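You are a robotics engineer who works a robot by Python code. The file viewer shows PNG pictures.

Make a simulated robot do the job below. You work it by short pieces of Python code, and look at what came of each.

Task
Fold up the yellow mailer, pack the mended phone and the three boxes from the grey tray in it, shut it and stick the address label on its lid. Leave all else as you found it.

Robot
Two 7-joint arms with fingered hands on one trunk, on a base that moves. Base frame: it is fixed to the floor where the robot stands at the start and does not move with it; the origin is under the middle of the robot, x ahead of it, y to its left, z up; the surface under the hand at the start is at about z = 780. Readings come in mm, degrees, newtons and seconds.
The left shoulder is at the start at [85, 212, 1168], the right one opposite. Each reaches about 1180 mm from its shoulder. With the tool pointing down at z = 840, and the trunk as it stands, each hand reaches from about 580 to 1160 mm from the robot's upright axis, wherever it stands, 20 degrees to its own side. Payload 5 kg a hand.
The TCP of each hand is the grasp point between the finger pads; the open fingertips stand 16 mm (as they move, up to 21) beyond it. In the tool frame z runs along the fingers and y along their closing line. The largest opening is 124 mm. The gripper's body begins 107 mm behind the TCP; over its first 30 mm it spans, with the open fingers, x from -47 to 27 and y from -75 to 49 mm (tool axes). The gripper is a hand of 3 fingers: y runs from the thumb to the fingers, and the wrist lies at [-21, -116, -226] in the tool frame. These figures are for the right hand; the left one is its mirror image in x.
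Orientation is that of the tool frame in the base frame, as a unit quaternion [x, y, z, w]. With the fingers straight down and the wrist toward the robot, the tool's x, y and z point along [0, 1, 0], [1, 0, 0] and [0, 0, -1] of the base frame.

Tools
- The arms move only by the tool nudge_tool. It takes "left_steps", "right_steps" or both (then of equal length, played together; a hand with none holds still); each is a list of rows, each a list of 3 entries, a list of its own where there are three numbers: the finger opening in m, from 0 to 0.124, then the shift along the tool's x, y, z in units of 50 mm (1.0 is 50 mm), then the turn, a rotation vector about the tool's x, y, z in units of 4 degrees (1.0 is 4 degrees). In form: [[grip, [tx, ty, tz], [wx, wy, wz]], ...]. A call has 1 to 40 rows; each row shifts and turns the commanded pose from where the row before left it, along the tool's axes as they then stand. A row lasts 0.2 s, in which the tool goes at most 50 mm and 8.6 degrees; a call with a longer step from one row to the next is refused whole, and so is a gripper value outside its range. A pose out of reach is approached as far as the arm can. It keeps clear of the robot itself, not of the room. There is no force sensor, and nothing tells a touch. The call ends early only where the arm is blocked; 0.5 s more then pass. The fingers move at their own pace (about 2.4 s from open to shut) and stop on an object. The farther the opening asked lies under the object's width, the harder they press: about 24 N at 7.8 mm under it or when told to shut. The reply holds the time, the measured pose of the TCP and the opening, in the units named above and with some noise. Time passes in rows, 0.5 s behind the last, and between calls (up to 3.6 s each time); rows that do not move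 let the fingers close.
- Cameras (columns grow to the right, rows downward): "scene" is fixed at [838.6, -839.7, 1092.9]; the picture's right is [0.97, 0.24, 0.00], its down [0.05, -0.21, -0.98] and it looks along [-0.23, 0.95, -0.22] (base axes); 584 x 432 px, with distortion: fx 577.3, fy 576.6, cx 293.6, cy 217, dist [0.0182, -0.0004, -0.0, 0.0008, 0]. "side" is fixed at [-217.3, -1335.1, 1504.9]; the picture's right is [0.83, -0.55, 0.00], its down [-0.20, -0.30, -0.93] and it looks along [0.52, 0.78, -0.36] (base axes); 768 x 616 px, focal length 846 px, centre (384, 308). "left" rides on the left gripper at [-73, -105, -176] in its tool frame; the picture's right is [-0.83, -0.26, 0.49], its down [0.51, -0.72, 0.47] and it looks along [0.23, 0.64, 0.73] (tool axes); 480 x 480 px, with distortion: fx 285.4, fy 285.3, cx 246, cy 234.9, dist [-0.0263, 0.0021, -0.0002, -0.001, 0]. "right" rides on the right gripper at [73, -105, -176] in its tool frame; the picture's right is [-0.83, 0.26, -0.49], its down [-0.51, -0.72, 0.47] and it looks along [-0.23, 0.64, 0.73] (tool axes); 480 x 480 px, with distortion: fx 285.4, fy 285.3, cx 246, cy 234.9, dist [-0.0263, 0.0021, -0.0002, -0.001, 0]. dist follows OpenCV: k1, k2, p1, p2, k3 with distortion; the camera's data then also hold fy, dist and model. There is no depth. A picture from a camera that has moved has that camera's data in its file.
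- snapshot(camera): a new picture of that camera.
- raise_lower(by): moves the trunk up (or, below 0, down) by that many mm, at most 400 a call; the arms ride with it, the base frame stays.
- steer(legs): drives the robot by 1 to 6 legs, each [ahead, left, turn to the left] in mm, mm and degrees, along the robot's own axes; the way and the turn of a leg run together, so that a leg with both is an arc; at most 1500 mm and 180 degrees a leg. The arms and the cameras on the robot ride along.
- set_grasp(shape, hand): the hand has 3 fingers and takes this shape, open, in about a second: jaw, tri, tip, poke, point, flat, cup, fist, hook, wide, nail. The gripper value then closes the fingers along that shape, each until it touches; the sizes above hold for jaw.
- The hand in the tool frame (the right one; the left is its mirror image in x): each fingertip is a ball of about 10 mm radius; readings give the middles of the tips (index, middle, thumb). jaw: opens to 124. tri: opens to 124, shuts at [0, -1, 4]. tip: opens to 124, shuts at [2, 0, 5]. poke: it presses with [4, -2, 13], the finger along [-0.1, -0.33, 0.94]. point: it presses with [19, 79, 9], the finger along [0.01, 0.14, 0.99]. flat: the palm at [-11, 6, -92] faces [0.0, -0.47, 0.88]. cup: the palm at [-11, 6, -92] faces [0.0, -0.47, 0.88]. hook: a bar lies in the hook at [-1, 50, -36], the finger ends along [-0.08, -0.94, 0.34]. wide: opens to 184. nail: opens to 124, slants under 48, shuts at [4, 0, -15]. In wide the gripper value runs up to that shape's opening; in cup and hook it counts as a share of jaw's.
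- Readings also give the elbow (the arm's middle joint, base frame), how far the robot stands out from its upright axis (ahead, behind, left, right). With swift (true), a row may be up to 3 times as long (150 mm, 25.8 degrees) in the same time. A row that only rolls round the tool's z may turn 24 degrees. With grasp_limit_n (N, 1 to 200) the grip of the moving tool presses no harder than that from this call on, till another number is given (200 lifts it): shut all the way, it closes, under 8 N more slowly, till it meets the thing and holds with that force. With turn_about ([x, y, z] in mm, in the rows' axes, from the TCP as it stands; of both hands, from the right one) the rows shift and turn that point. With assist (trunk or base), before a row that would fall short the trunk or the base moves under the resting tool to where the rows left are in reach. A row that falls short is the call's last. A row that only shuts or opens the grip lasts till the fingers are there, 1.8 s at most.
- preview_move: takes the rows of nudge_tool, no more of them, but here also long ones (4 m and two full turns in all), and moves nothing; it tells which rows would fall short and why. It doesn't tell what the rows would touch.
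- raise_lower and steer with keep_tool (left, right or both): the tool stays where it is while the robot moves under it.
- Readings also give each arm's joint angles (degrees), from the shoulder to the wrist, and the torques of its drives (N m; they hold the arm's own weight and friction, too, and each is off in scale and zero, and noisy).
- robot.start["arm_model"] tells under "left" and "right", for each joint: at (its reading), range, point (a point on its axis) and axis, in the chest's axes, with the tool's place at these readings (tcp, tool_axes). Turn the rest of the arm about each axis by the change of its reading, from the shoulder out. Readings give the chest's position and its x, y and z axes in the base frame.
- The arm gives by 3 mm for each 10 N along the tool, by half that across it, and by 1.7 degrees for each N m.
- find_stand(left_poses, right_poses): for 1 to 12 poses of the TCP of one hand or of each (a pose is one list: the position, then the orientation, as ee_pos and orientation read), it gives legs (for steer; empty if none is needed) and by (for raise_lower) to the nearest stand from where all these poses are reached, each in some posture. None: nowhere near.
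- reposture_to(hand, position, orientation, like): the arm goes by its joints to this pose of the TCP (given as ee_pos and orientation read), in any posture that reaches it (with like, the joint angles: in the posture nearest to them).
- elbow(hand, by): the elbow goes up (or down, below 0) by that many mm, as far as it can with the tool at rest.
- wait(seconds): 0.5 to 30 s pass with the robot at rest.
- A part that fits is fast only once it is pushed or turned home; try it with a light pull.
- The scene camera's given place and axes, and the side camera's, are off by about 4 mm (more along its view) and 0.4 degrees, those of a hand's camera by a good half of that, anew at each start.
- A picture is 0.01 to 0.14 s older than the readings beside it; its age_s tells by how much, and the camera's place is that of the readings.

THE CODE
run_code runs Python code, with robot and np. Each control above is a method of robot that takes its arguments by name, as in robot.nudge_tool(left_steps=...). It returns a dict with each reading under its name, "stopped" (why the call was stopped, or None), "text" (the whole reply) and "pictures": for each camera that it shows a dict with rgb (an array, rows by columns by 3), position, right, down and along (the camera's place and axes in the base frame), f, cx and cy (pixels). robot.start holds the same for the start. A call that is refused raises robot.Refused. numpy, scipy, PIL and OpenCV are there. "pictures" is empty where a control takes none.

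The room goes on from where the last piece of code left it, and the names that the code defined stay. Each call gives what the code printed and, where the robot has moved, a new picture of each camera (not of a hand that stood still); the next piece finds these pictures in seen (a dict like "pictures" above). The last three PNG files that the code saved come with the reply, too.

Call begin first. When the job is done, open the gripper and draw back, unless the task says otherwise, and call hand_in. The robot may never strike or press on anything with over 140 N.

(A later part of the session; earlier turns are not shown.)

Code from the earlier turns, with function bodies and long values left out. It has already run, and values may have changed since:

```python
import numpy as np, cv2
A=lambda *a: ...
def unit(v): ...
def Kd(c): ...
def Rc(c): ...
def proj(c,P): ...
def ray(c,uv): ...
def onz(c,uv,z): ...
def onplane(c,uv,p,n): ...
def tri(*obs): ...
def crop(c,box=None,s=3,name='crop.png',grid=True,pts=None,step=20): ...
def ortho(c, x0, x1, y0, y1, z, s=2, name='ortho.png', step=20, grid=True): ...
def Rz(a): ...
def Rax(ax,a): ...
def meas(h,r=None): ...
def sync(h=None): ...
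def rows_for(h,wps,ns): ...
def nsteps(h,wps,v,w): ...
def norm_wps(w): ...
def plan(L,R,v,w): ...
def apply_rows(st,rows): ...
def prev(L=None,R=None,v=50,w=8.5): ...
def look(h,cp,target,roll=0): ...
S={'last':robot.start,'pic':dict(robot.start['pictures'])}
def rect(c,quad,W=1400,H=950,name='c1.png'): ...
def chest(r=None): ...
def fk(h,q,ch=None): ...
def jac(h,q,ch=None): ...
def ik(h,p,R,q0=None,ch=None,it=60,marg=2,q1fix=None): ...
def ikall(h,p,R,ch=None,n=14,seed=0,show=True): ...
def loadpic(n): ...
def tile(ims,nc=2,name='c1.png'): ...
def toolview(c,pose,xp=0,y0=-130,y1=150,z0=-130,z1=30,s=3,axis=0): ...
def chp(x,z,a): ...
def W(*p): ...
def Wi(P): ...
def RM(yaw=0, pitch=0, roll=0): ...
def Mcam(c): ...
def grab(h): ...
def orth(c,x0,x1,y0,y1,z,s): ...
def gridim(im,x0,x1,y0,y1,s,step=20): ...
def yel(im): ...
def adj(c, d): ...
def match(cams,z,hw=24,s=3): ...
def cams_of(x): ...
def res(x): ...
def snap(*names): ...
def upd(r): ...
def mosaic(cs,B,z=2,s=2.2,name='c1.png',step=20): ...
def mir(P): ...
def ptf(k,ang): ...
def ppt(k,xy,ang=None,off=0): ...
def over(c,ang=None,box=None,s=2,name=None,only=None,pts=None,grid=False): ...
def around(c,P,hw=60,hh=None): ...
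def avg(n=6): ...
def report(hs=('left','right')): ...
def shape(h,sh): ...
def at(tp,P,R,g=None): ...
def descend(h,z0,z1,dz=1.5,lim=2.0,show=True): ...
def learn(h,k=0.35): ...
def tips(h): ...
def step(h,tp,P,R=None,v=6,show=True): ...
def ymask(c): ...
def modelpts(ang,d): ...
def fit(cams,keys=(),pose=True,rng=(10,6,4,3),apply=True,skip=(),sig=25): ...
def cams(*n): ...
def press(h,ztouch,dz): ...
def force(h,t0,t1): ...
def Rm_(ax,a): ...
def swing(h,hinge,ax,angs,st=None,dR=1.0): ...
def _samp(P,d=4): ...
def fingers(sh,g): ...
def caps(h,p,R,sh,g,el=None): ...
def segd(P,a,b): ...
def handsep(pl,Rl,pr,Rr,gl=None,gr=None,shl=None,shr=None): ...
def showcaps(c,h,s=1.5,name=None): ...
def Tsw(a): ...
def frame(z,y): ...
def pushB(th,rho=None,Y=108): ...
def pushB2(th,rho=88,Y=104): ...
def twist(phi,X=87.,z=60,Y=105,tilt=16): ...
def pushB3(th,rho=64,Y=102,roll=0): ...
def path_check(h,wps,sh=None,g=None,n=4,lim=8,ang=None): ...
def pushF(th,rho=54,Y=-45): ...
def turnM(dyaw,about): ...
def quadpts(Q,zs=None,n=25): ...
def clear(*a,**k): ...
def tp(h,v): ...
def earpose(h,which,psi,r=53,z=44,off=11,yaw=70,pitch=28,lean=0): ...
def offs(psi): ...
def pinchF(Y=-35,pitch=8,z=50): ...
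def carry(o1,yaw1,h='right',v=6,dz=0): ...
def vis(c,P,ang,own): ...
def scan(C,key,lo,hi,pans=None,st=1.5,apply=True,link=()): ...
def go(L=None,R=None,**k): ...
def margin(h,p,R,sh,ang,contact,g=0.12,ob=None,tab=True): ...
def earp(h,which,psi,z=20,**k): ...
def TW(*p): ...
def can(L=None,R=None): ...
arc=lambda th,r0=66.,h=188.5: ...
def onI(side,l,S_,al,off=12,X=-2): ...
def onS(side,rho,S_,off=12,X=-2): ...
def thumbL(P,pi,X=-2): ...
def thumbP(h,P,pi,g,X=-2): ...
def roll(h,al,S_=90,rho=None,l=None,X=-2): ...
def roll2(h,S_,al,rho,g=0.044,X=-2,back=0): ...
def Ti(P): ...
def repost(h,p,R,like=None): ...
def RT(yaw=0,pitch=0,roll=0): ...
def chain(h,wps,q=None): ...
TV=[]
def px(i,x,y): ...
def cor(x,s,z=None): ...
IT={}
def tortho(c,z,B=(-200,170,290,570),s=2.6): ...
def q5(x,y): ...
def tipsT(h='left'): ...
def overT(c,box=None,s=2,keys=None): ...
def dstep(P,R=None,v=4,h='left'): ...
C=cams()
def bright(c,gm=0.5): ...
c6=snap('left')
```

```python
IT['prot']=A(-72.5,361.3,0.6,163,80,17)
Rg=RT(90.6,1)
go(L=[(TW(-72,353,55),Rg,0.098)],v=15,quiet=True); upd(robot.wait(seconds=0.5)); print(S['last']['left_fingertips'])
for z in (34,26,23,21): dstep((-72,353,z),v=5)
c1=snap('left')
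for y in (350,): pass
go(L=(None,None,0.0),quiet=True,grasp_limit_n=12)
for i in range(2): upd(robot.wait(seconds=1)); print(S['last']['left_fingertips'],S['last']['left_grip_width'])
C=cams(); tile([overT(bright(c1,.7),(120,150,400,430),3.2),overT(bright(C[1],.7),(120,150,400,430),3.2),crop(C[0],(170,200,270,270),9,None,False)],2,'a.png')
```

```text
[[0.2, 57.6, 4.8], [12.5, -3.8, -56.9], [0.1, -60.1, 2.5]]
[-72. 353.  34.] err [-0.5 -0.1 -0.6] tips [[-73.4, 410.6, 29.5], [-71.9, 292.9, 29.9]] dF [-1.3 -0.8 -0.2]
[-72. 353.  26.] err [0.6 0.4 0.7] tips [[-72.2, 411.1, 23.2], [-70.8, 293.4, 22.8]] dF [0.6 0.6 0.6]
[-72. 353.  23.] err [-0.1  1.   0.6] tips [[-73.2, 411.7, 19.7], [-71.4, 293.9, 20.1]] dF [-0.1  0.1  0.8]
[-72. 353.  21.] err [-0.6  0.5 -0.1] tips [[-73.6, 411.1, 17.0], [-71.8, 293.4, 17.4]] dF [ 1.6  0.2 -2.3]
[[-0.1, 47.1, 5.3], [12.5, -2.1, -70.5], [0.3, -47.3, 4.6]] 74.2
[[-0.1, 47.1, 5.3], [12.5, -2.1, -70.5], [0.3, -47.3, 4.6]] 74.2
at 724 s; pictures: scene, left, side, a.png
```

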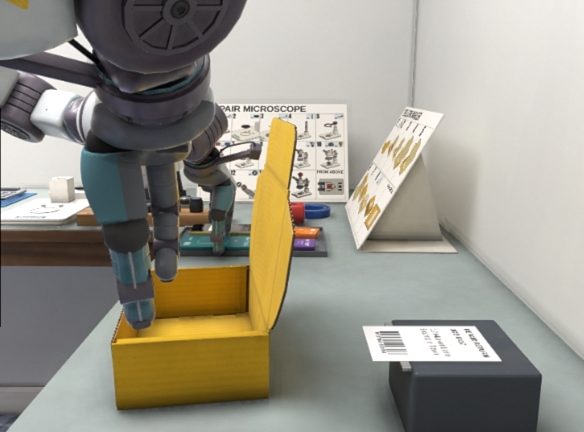

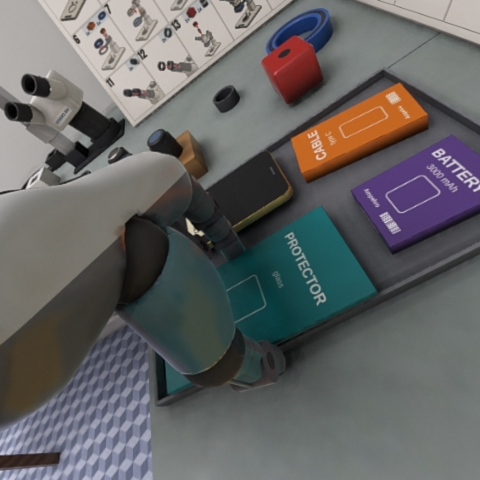

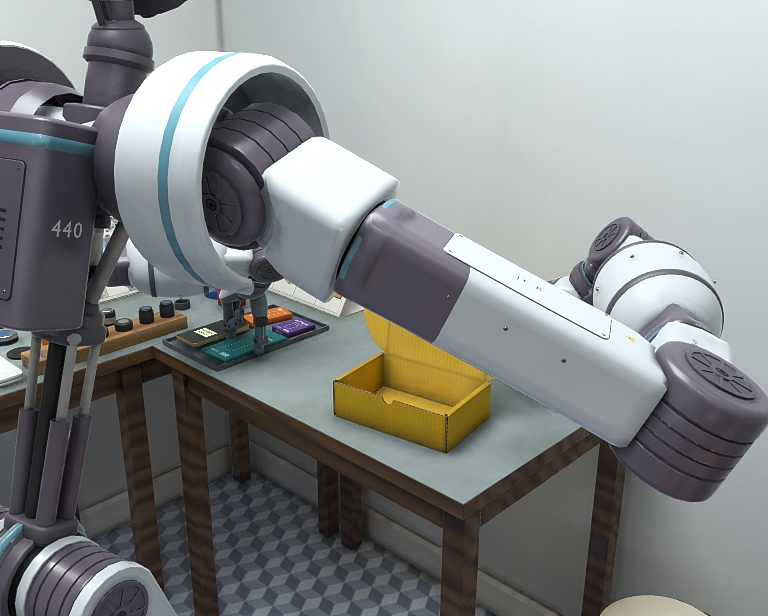

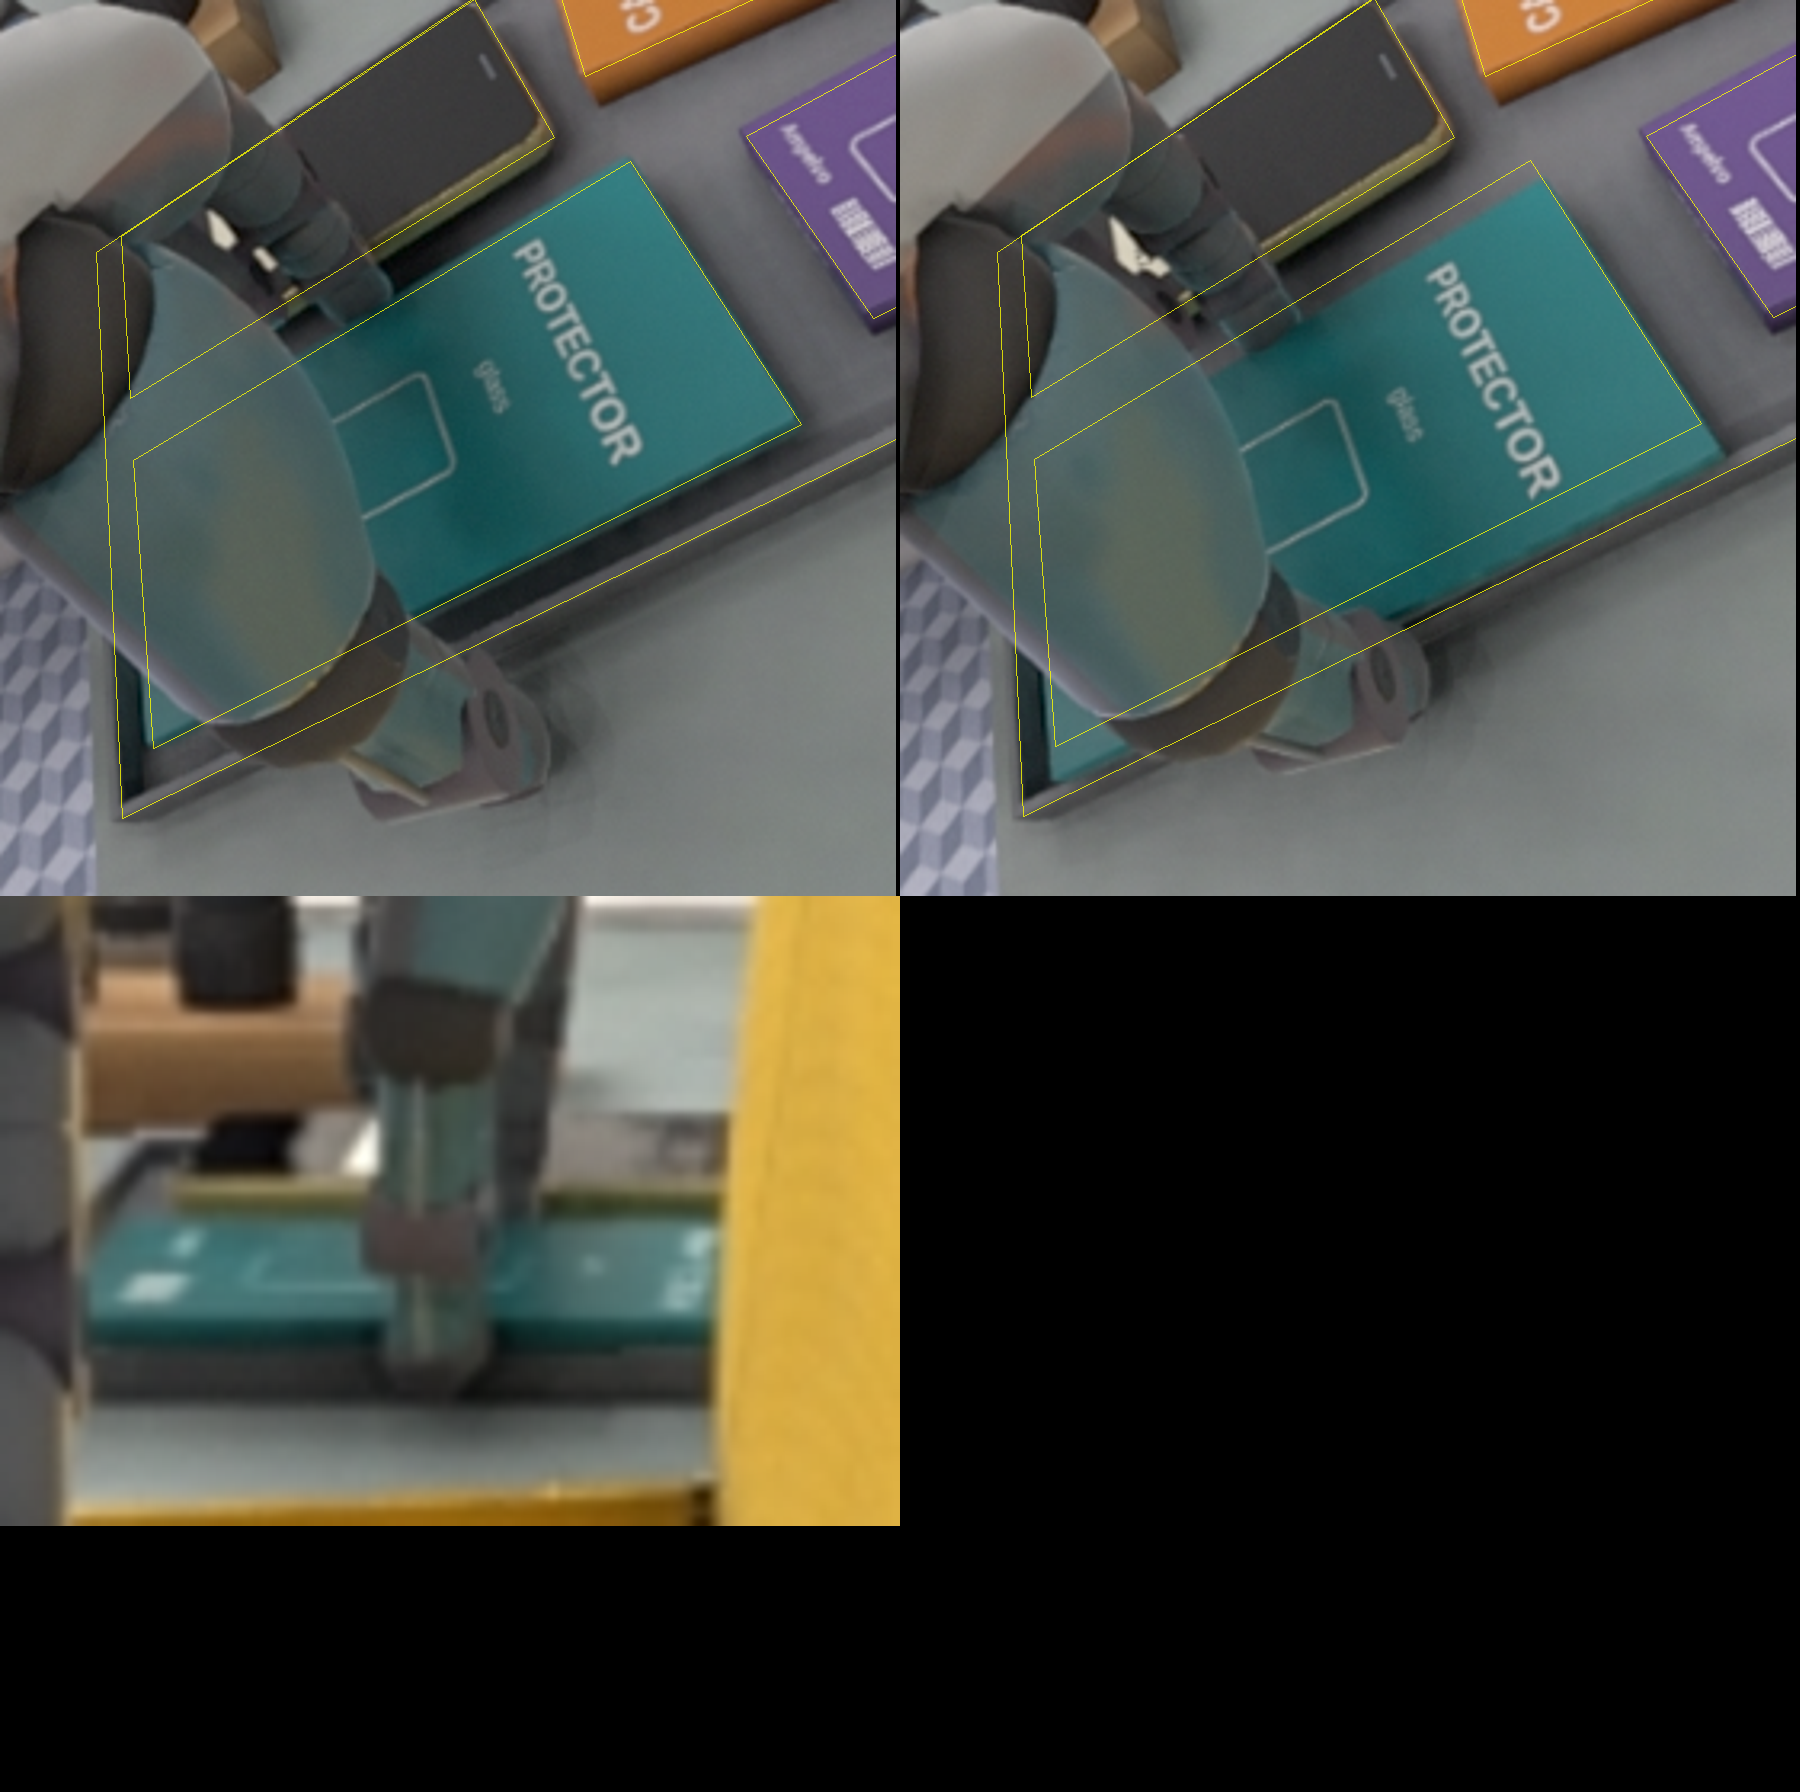

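```python
dstep((-72,353,29),v=1.5); print(S['last']['left_fingertips'],S['last']['left_grip_width'])
upd(robot.wait(seconds=0.5)); print(S['last']['left_fingertips'],S['last']['left_grip_width'])
C=cams(); tile([overT(bright(C[1],.7),(120,150,400,430),3.2),crop(C[0],(170,200,270,270),9,None,False)],2,'a.png')
```

```text
[-72. 353.  29.] err [-0.7 -0.4  0.2] tips [[-74.0, 400.1, 25.2], [-72.8, 305.7, 24.9]] dF [ 0.5  2.4 -1.3]
[[0.7, 47.5, 4.8], [12.7, -1.6, -70.9], [0.8, -46.9, 3.5]] 74.3
[[0.7, 47.5, 4.8], [12.7, -1.6, -70.9], [0.8, -46.9, 3.5]] 74.3
at 726 s; pictures: scene, left, side, a.png
```

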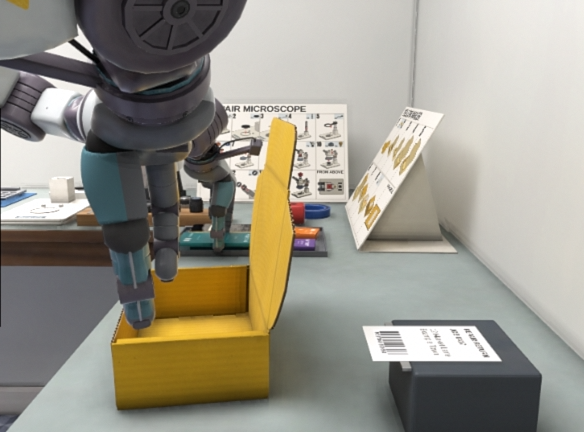

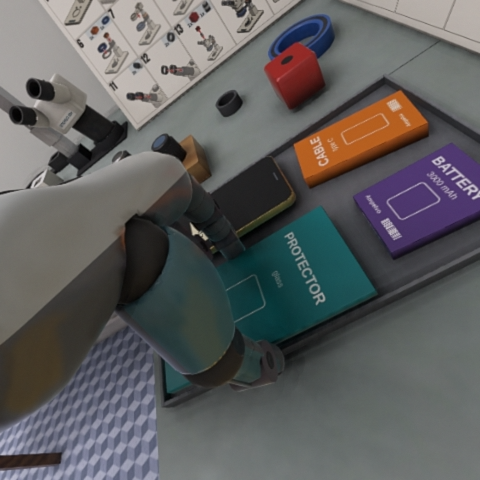

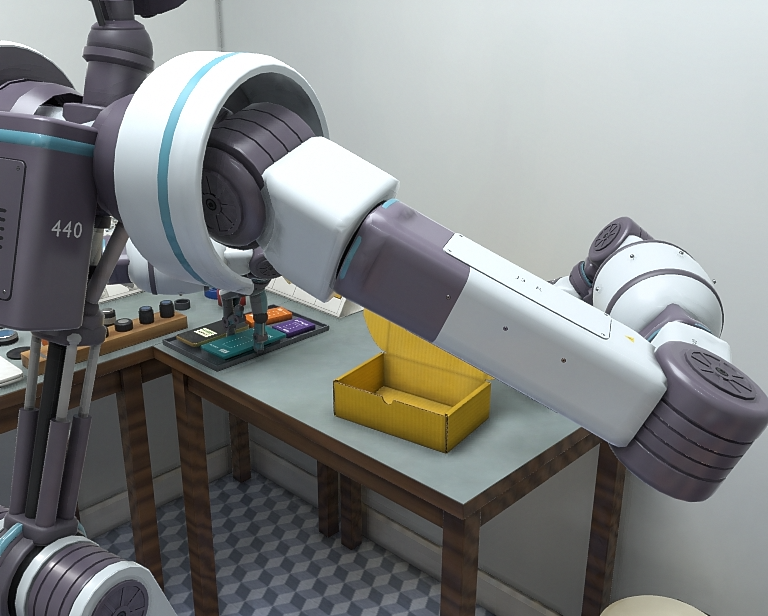

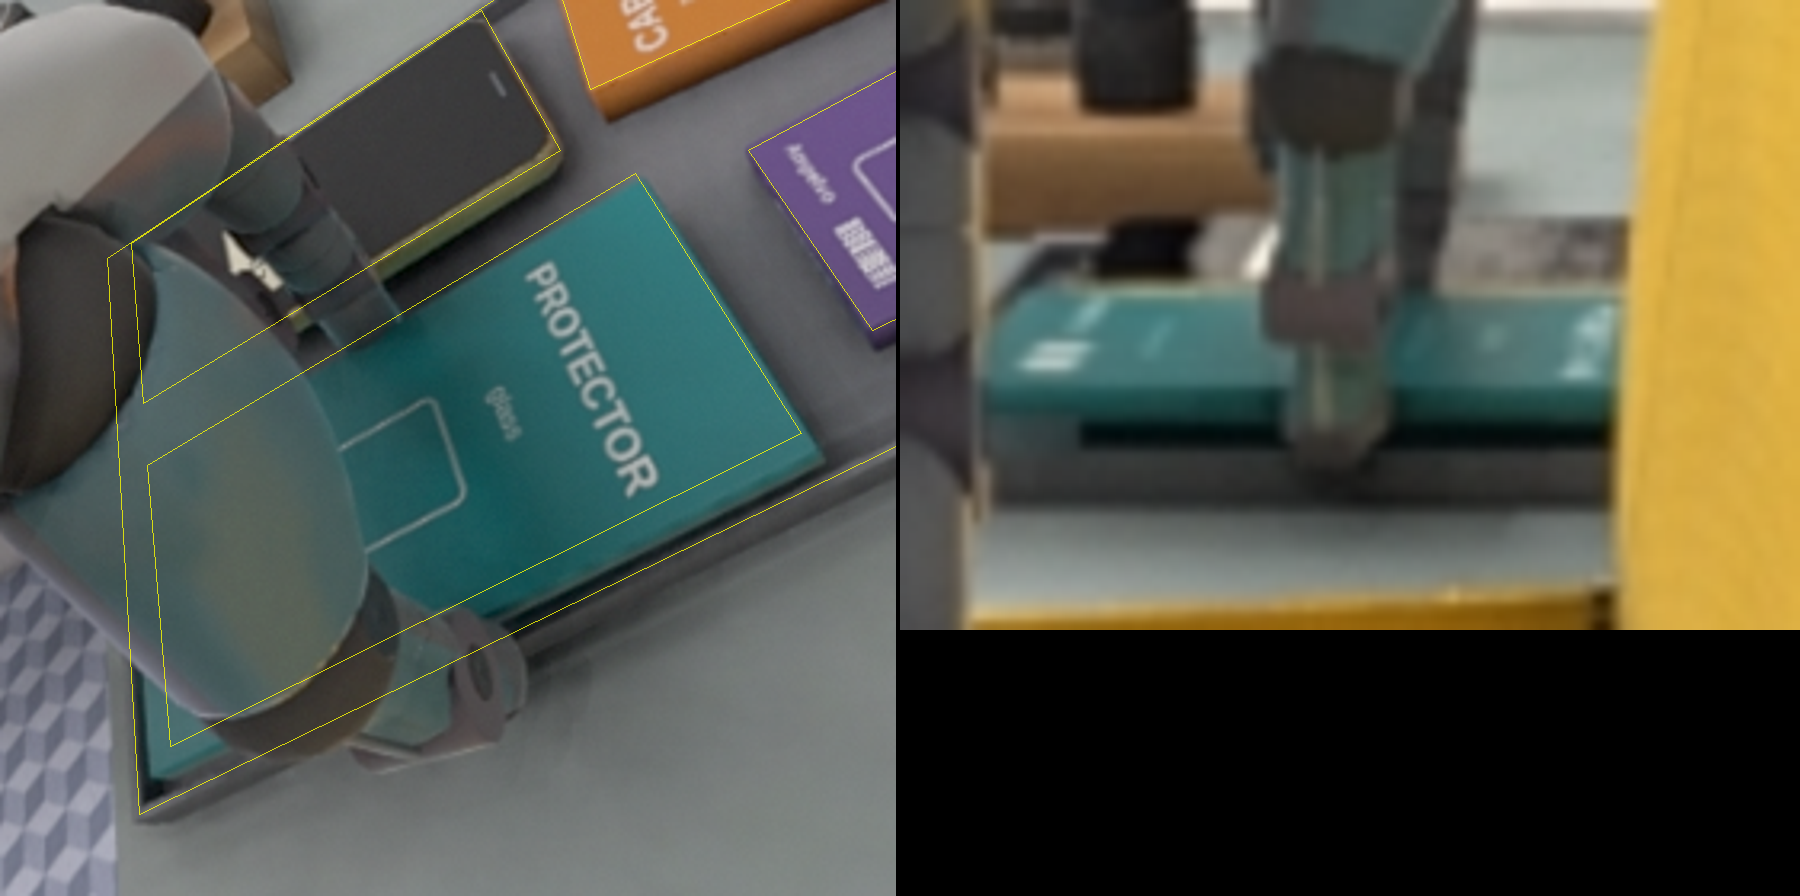

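```python
wl=[(TW(-72,353,60),),(TW(-75,345,115),),(TW(-100,250,120),RT(45,0.5)),(W(-30,190,120),RM(0,0)),(W(-8,0,120),RM(0,0))]
path_check('left',wl,g=0.075); chain('left',[w for w in wl if len(w)>1]); print(can(L=wl))
print(handsep(wl[-1][0],wl[-1][1],*S['right'][:2],gl=.075))
for z in (80,50,19): clear('left',W(0,0,z),RM(0,0),'tip',0.075,el=None)
go(L=wl[0],v=6,quiet=True); go(L=wl[1:],v=18,w=5); learn('left')
C=cams(); fit(C,['lid'],skip=('sL','IL','sR','IR'))
tile([over(c,s=1.5) for c in C],2,'a.png')
```

```text
left [ 47. 445.  37.] th2-tray:5 ix2-tray:-3 
   left [ 47. 445.  44.] ix2-tray:3 
 tcpT [-100.  250.  120.] q [ 62.  52. -64. 124.  24. -96.  91.] 0 elb [ -14.  247. 1110.] wristT [-198.  181.  345.]
 tcpT [-103.   88.  120.] q [ 65.  45. -72. 128.  24. -85.  72.] 0 elb [  47.  225. 1090.] wristT [-220.   88.  346.]
 tcpT [-47. -95. 120.] q [ 68.  20. -76. 116.  19. -97.  76.] 0 elb [ 206.  103. 1041.] wristT [-165.  -95.  346.]
True
(97, 'cam', 'palm')
left [ 0.  0. 80.] ix1-lid:14 
left [ 0.  0. 50.] th1-F:12 th2-F:12 ix0-lid:12 ix1-B:10 ix2-B:12 
left [ 0.  0. 19.] th0-F:9 th1-F:9 th2-base:3 ix0-B:8 ix1-B:9 ix2-base:3 
left p [ -7.3  -1.4 119.9] err [ 0.7 -1.4 -0.1] rot [-0.  -0.   0.2] g 74.3 tips [[40.0, -1.0, 115.0], [-9.0, 11.0, 191.0], [-54.0, -1.0, 116.0]] elb [-186.  457.  297.] q [ 74.  21. -82. 116.  23. -94.  82.]
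fit d [-0.2 -0.1  0.1] {'lid': (-6.1, 1)} n 518 inl 0.76
at 735 s; pictures: scene, left, side, a.png
```

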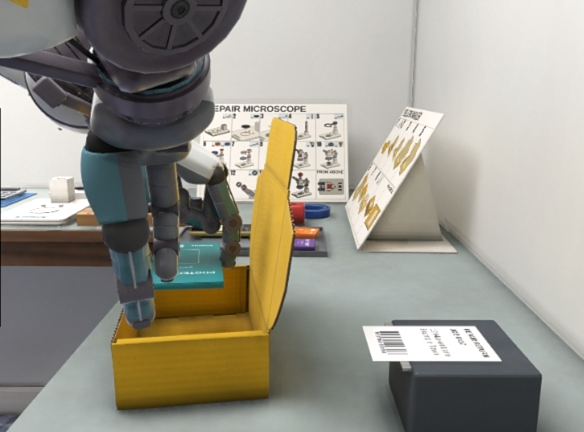

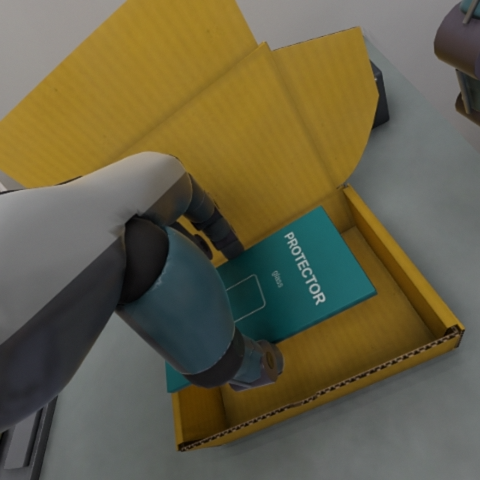

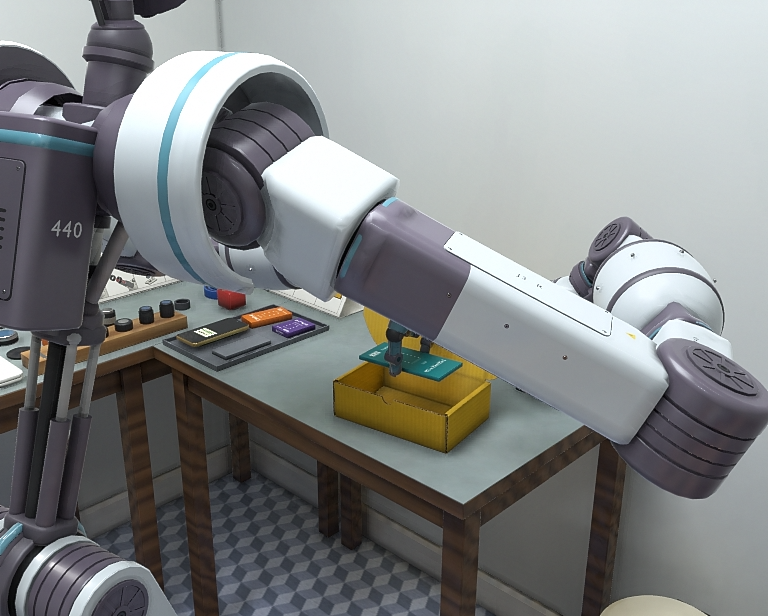

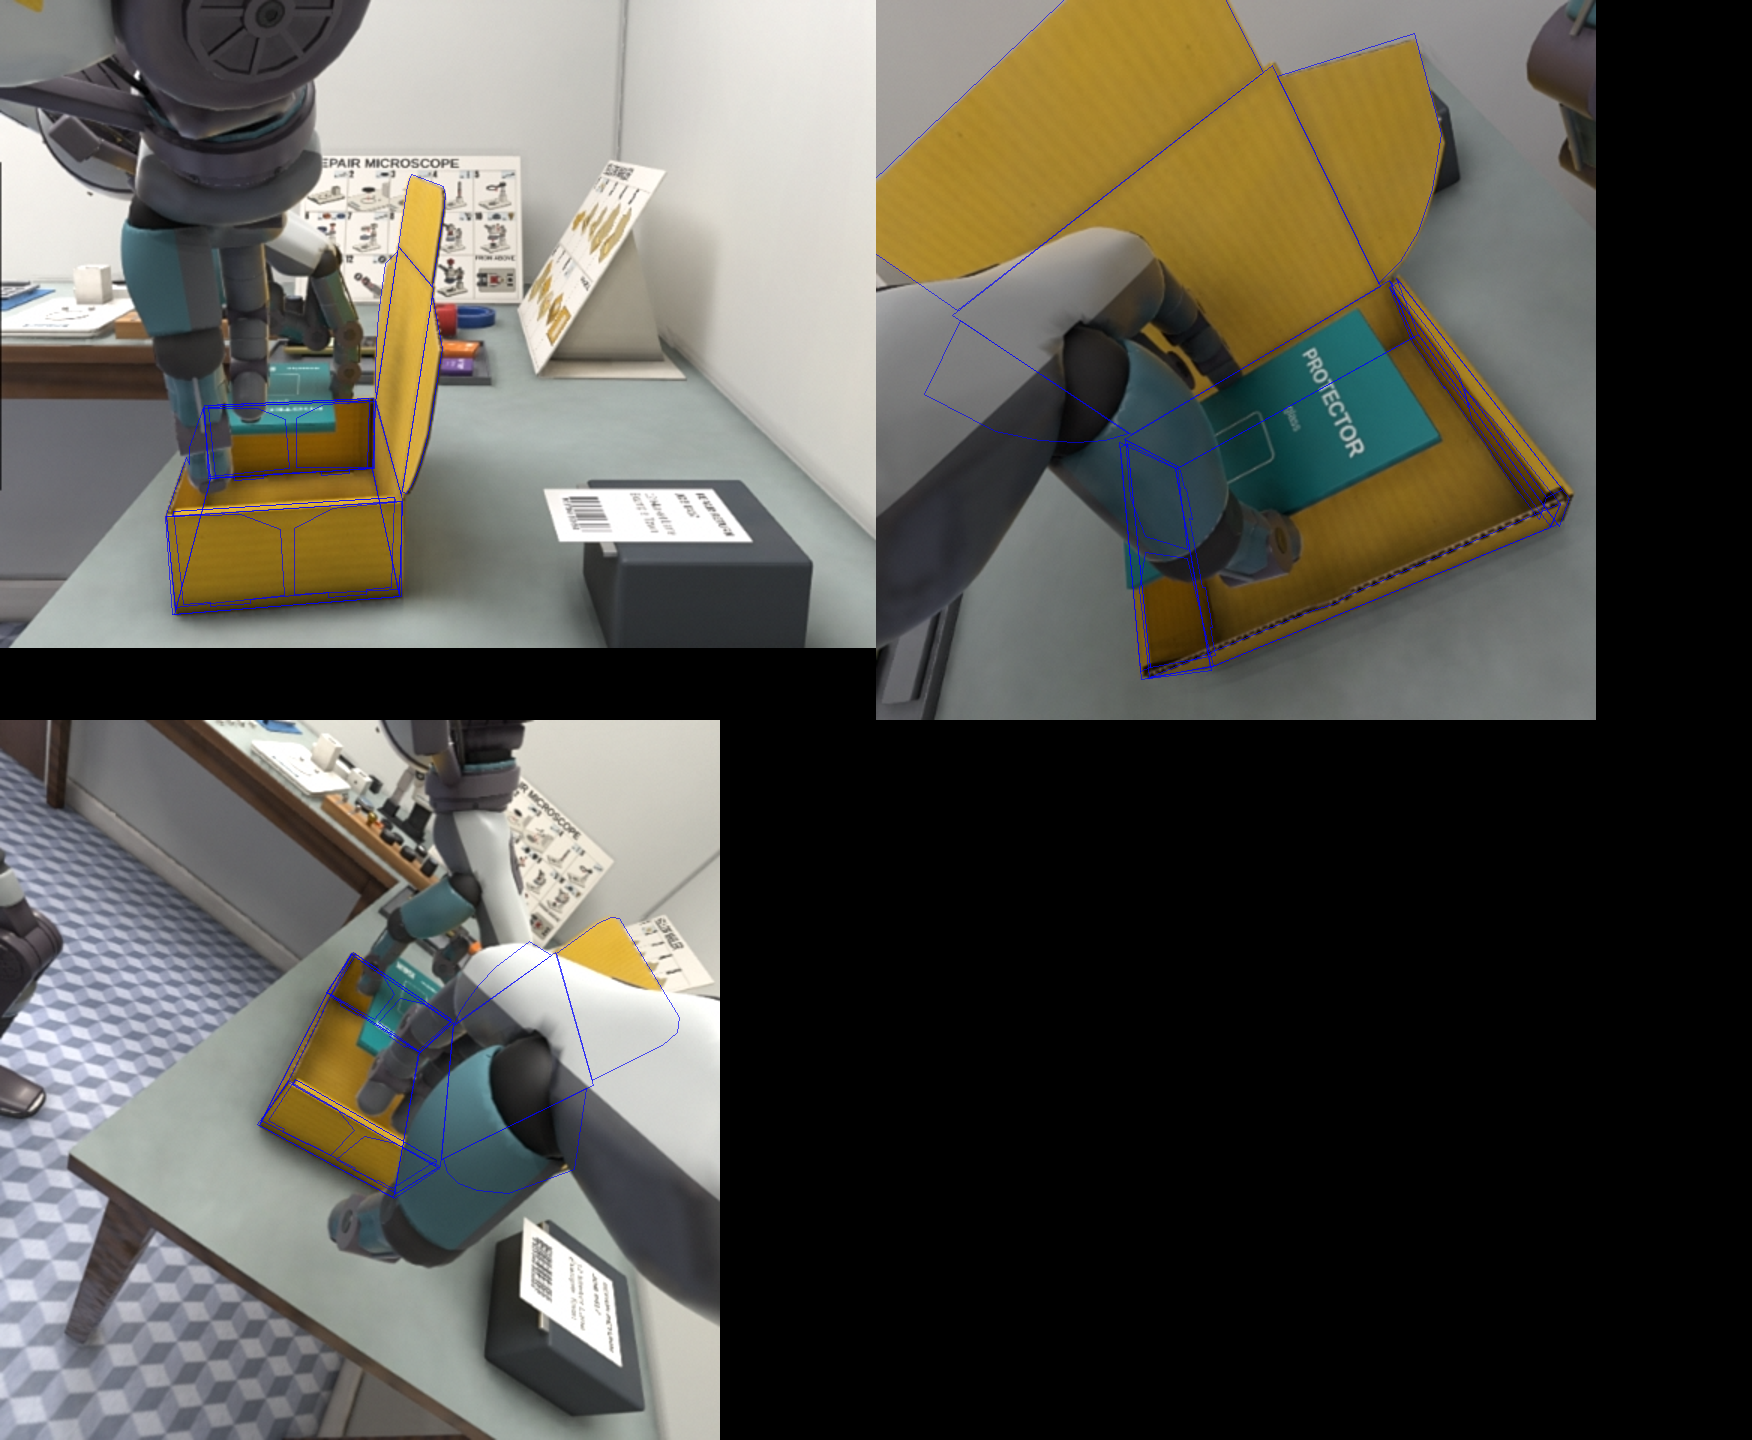

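```python
go(L=[(W(0,0,90),),(W(0,0,35),)],v=10,quiet=True); go(L=(W(0,0,20.5),),v=4)
c1=snap('left')
go(L=(None,None,0.086),quiet=True); upd(robot.wait(seconds=0.7)); print(S['last']['left_fingertips'])
go(L=[(W(0,0,45),)],v=5,quiet=True); go(L=[(W(-3,0,100),),(W(-25,60,130),)],v=15,quiet=True)
C=cams(); fit(C,['lid'],skip=('sL','IL','sR','IR'))
tile([over(c,s=1.5,only=['base']) for c in C[1:]+[c1]]+[mosaic([C[1]],(-100,100,-130,130),8,2.7,None)],2,'a.png')
```

```text
left p [-0.3  0.3 20.1] err [-0.3  0.3 -0.4] rot [-0.  -0.   0.1] g 74.3 tips [[47.0, 1.0, 15.0], [-2.0, 13.0, 91.0], [-47.0, 1.0, 17.0]] elb [-210.  454.  262.] q [ 69.  21. -87. 108.  16. -86.  83.]
[[-0.7, 52.4, 4.8], [12.9, -4.3, -57.1], [-0.2, -53.9, 3.8]]
fit d [-0.3 -0.7  0. ] {'lid': (-6.2, 2)} n 511 inl 0.76
at 744 s; pictures: scene, left, side, a.png
```

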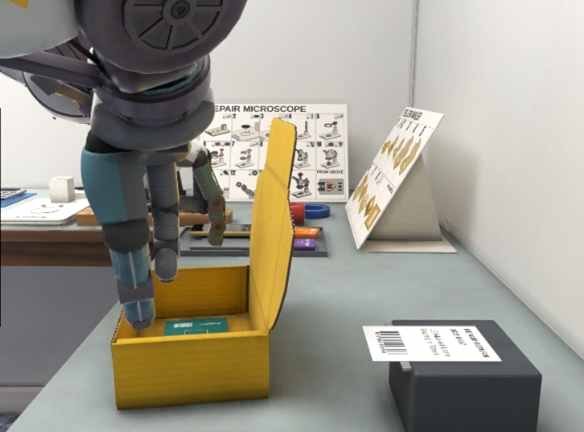

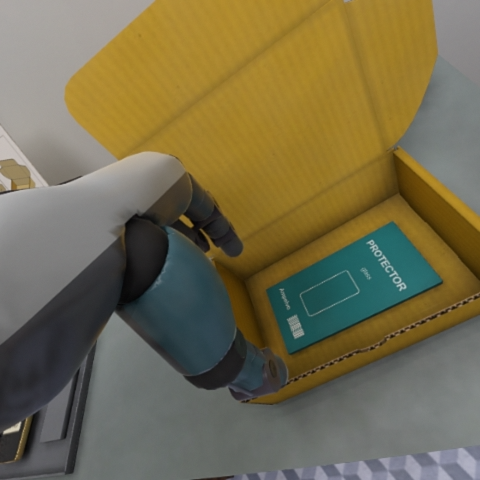

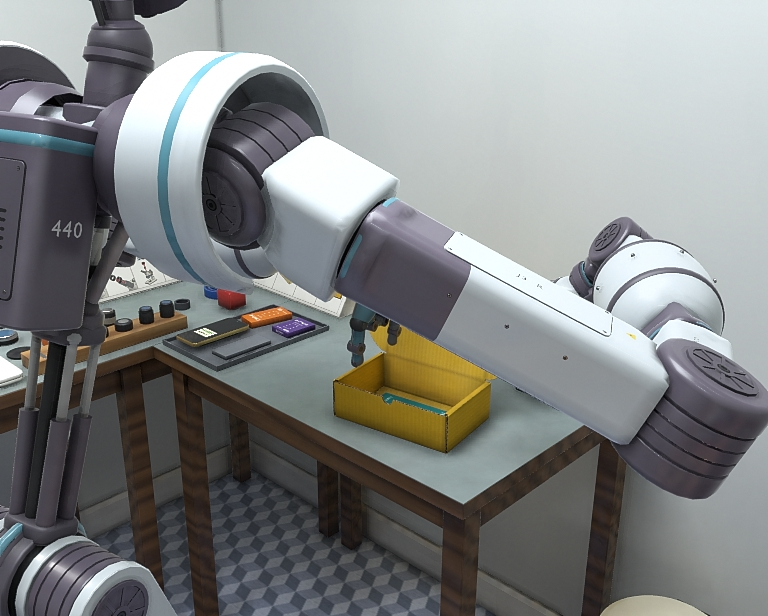

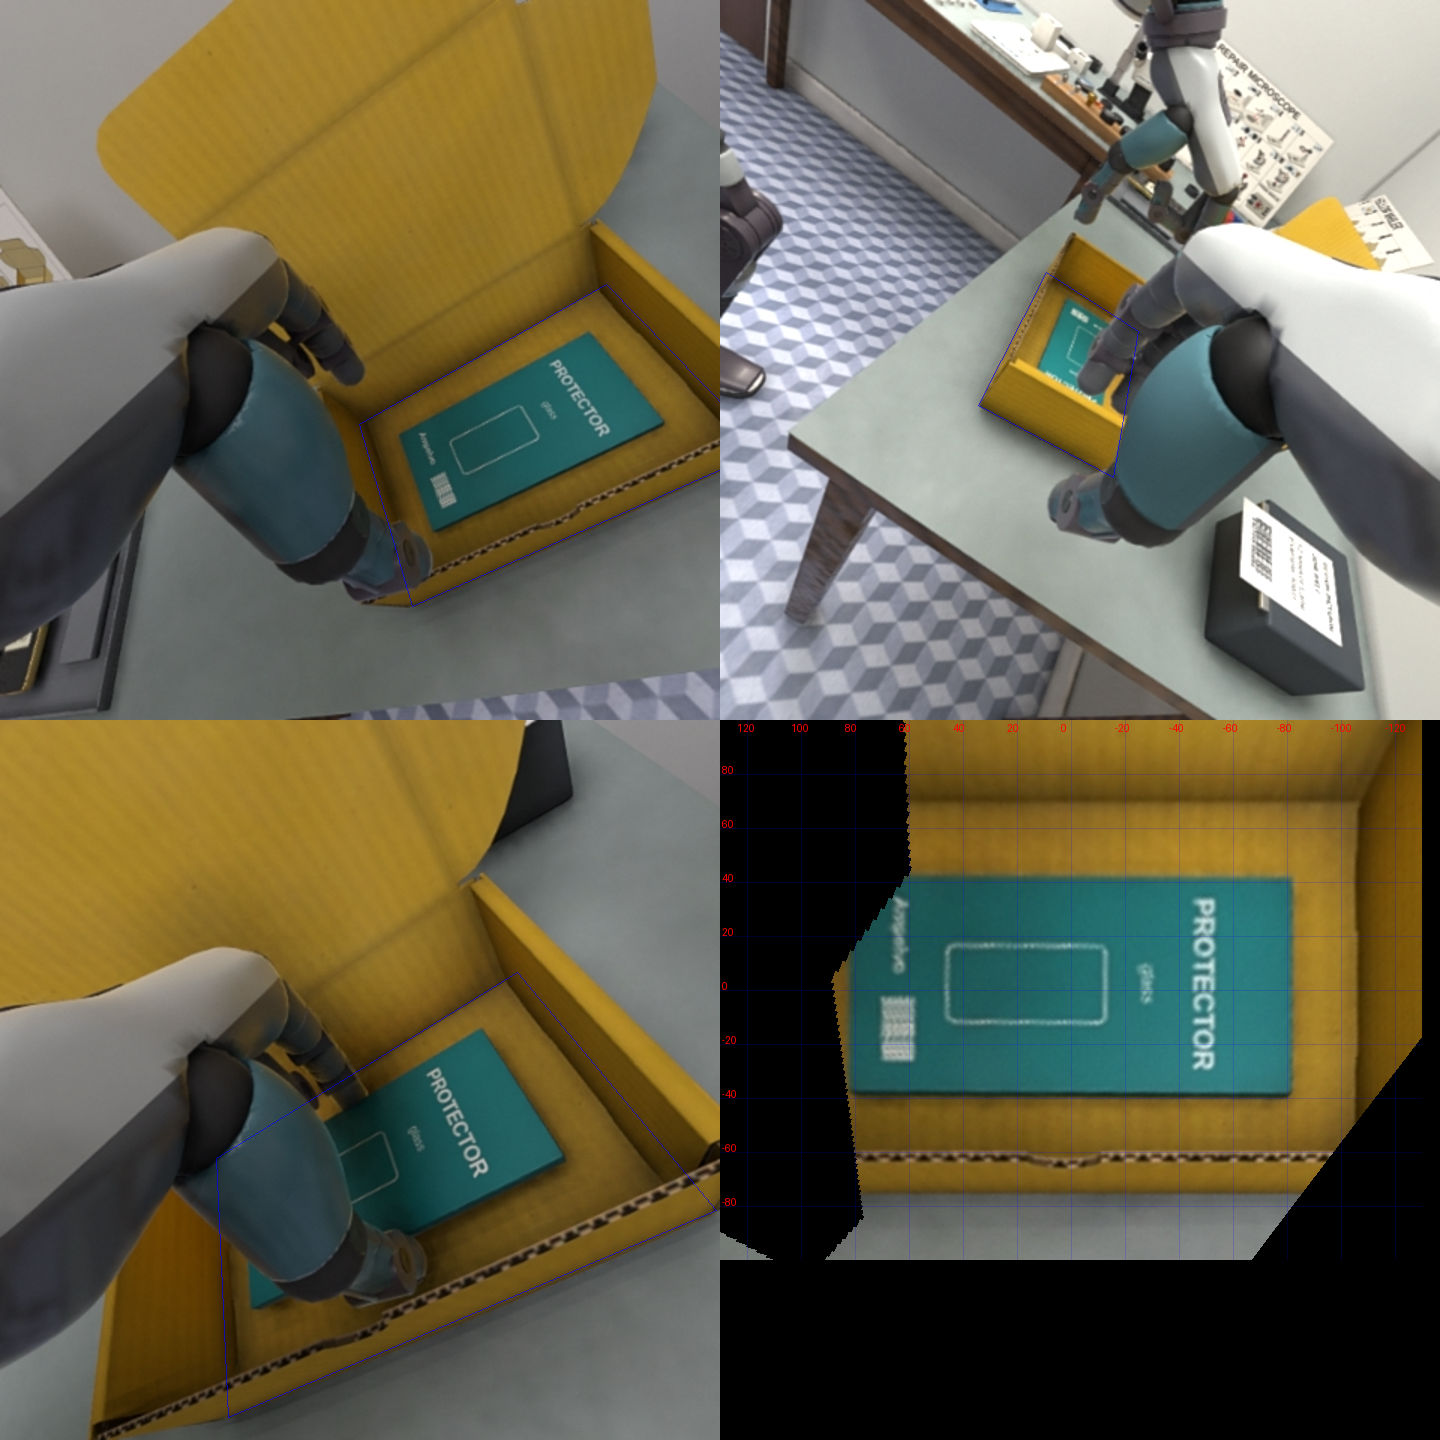

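```python
go(L=[(W(-35,190,125),RM(0,0)),(TW(-100,250,120),RT(45,0)),(TW(-120,420,80),RT(88,-6))],v=30,w=6,quiet=True); learn('left')
c1=snap('left')
go(L=(TW(-78.5,452,55),RT(90.2,0),0.084),v=15); c2=snap('left'); print(S['last']['left_fingertips'],tipsT())
tile([tortho(bright(c1),11,(-180,40,300,520),4),tortho(bright(c1),19.5,(-180,40,300,520),4)],2,'a.png'); overT(bright(c2,.7),s=2).save('b.png')
```

```text
left p [ 61.7 544.6  55.4] err [0.9 0.5 0.4] rot [0.1 0.1 0. ] g 84.7 tips [[71.0, 595.0, 50.0], [48.0, 542.0, 113.0], [52.0, 493.0, 51.0]] elb [-340.  674.  356.] q [  67.   54.  -68.   99.   33. -100.  117.]
[[-0.1, 51.2, 5.4], [12.9, -4.3, -57.1], [0.0, -52.5, 4.5]] [[-77.9 503.9  50.1]
 [-90.5 448.2 112.5]
 [-77.6 400.2  50.8]]
at 750 s; pictures: scene, left, side, a.png, b.png
```

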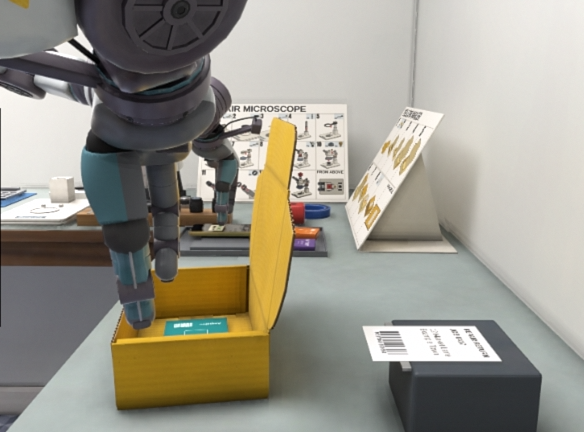

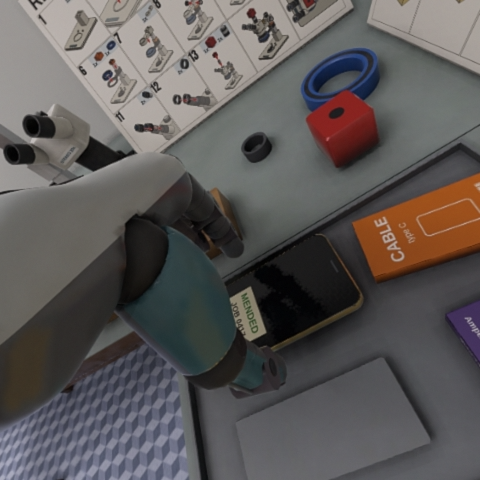

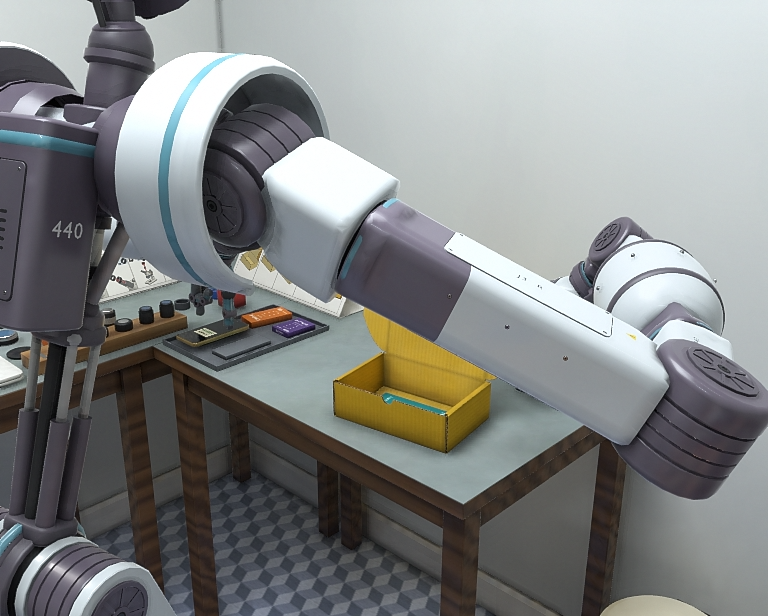

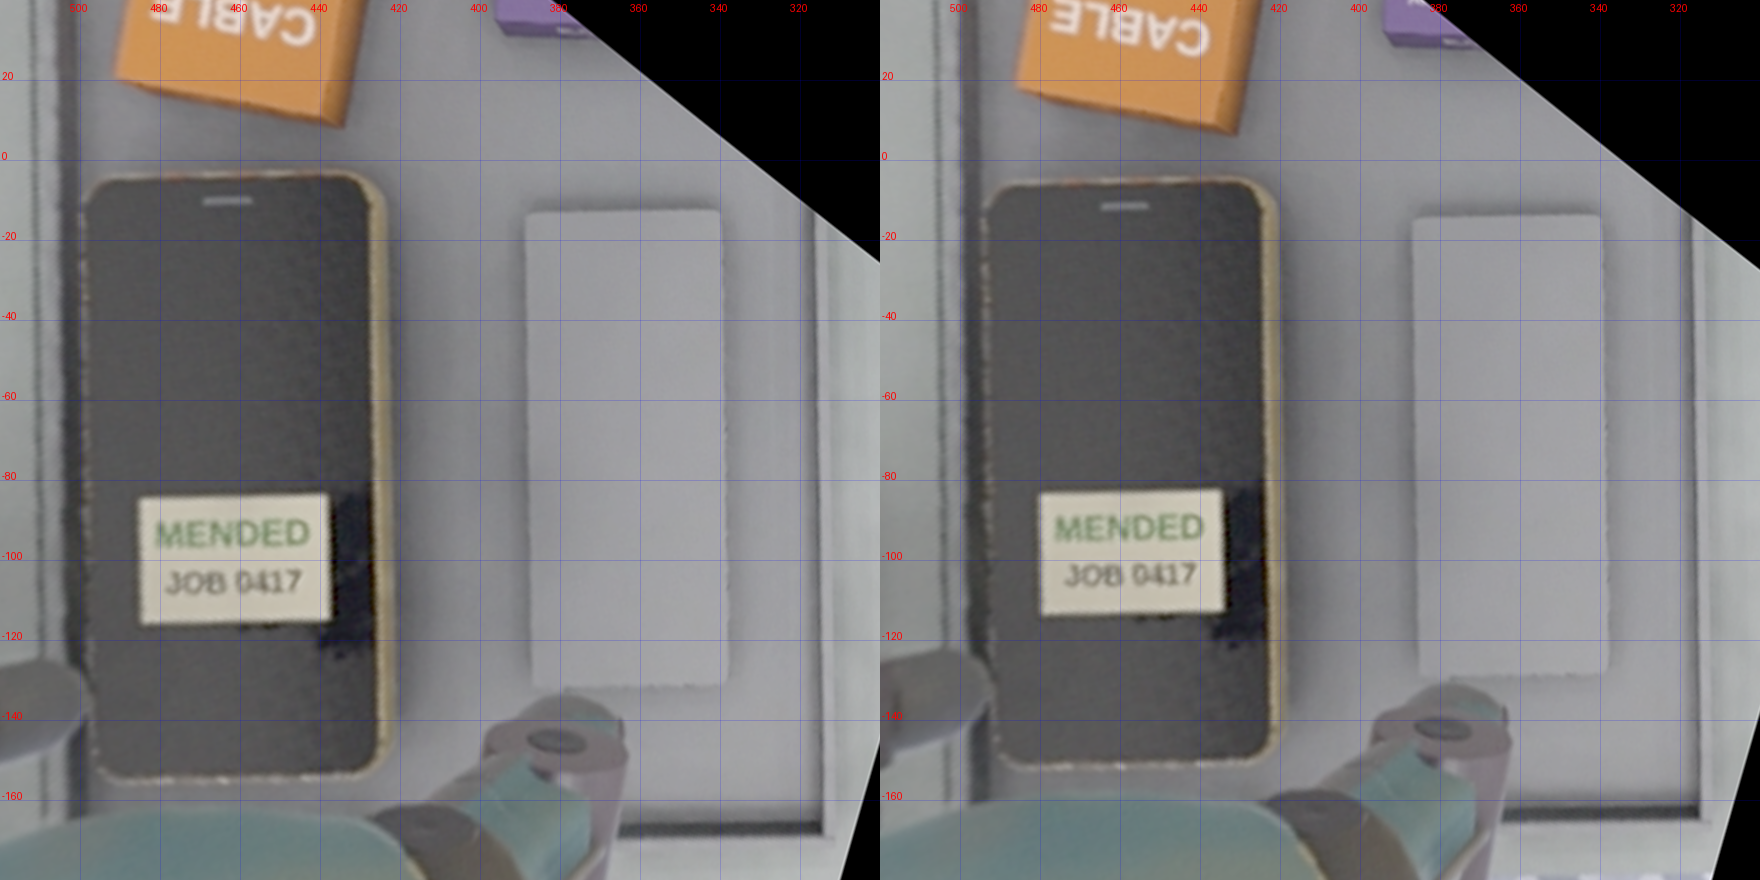

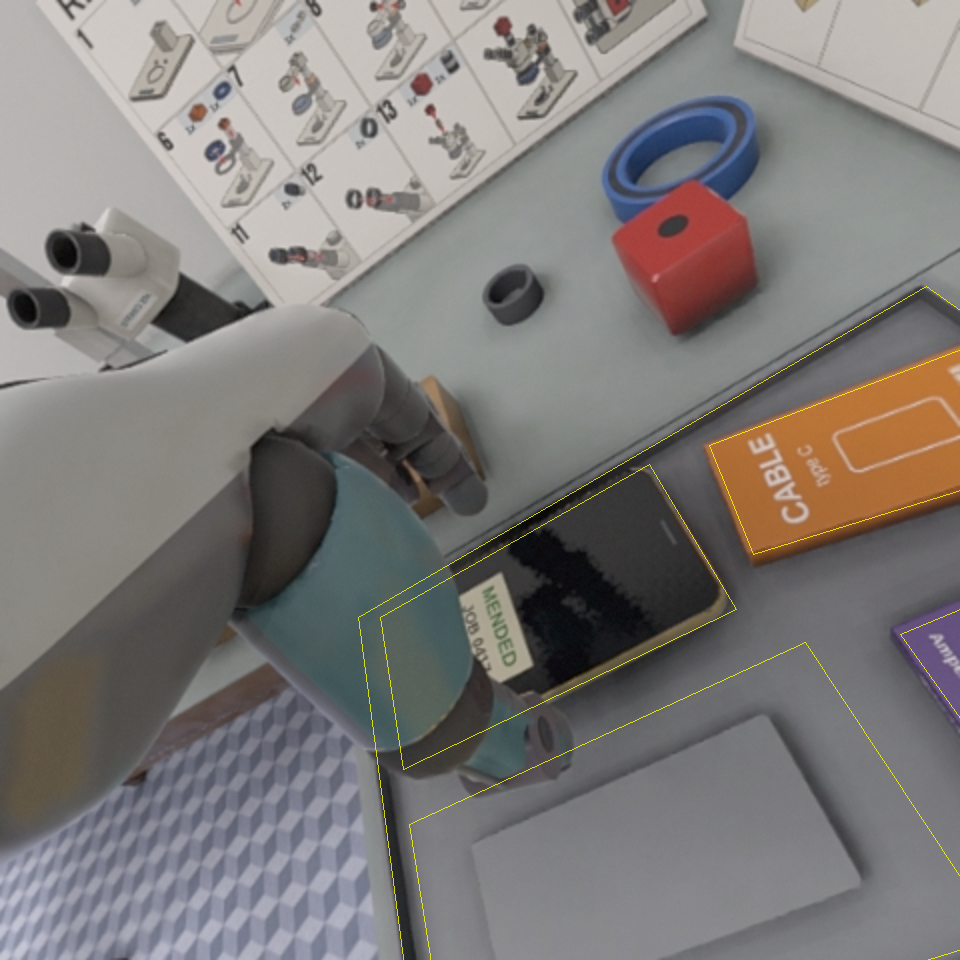

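```python
IT['phone']=A(-78.3,457.7,0.8,147.5,71.5,19.5); IT.pop('prot')
Rg=RT(90.8,0)
go(L=(TW(-78.3,457.5,50),Rg,0.079),v=10,quiet=True); upd(robot.wait(seconds=0.5)); learn('left')
for z in (34,29): dstep((-78.3,457.5,z),v=5)
go(L=(None,None,0.0),quiet=True,grasp_limit_n=8); upd(robot.wait(seconds=0.5)); print(S['last']['left_fingertips'],S['last']['left_grip_width'])
dstep((-78.2,451,28),v=2); dstep((-78.1,445,26.5),v=2); print(S['last']['left_fingertips'],S['last']['left_grip_width'])
go(L=(None,None,0.075),quiet=True); upd(robot.wait(seconds=0.5)); print(S['last']['left_fingertips'],S['last']['left_grip_width'])
c1=snap('left'); tile([overT(bright(c1,.7),(120,150,400,430),3.2),tortho(bright(c1),19.5,(-180,40,300,520),4)],2,'a.png')
```

```text
[-78.3 457.5  34. ] err [-0.3  1.2  1.3] tips [[-79.2, 507.7, 30.1], [-78.1, 408.1, 31.7]] dF [ 1.1  1.4 -1.2]
[-78.3 457.5  29. ] err [-0.4  0.5  0.9] tips [[-79.3, 507.0, 24.7], [-78.3, 407.4, 26.3]] dF [-1.7 -1.8  0.6]
[[0.6, 33.8, 4.4], [12.6, -3.5, -66.5], [0.4, -35.6, 3.2]] 51.9
[-78.2 451.   28. ] err [0.3 2.  5.1] tips [[-78.1, 488.4, 28.5], [-77.1, 420.0, 30.0]] dF [1.6 4.7 0.5]
[-78.1 445.   26.5] err [-1.2  3.3  7.2] tips [[-81.0, 484.4, 29.1], [-78.5, 415.3, 30.6]] dF [0.3 1.1 1. ]
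[[1.1, 36.1, 4.9], [13.3, -3.3, -70.4], [-0.3, -33.0, 2.8]] 50.6
[[-0.2, 46.1, 4.5], [12.4, -4.1, -57.1], [0.7, -49.0, 3.2]] 77.0
at 760 s; pictures: scene, left, side, a.png
```

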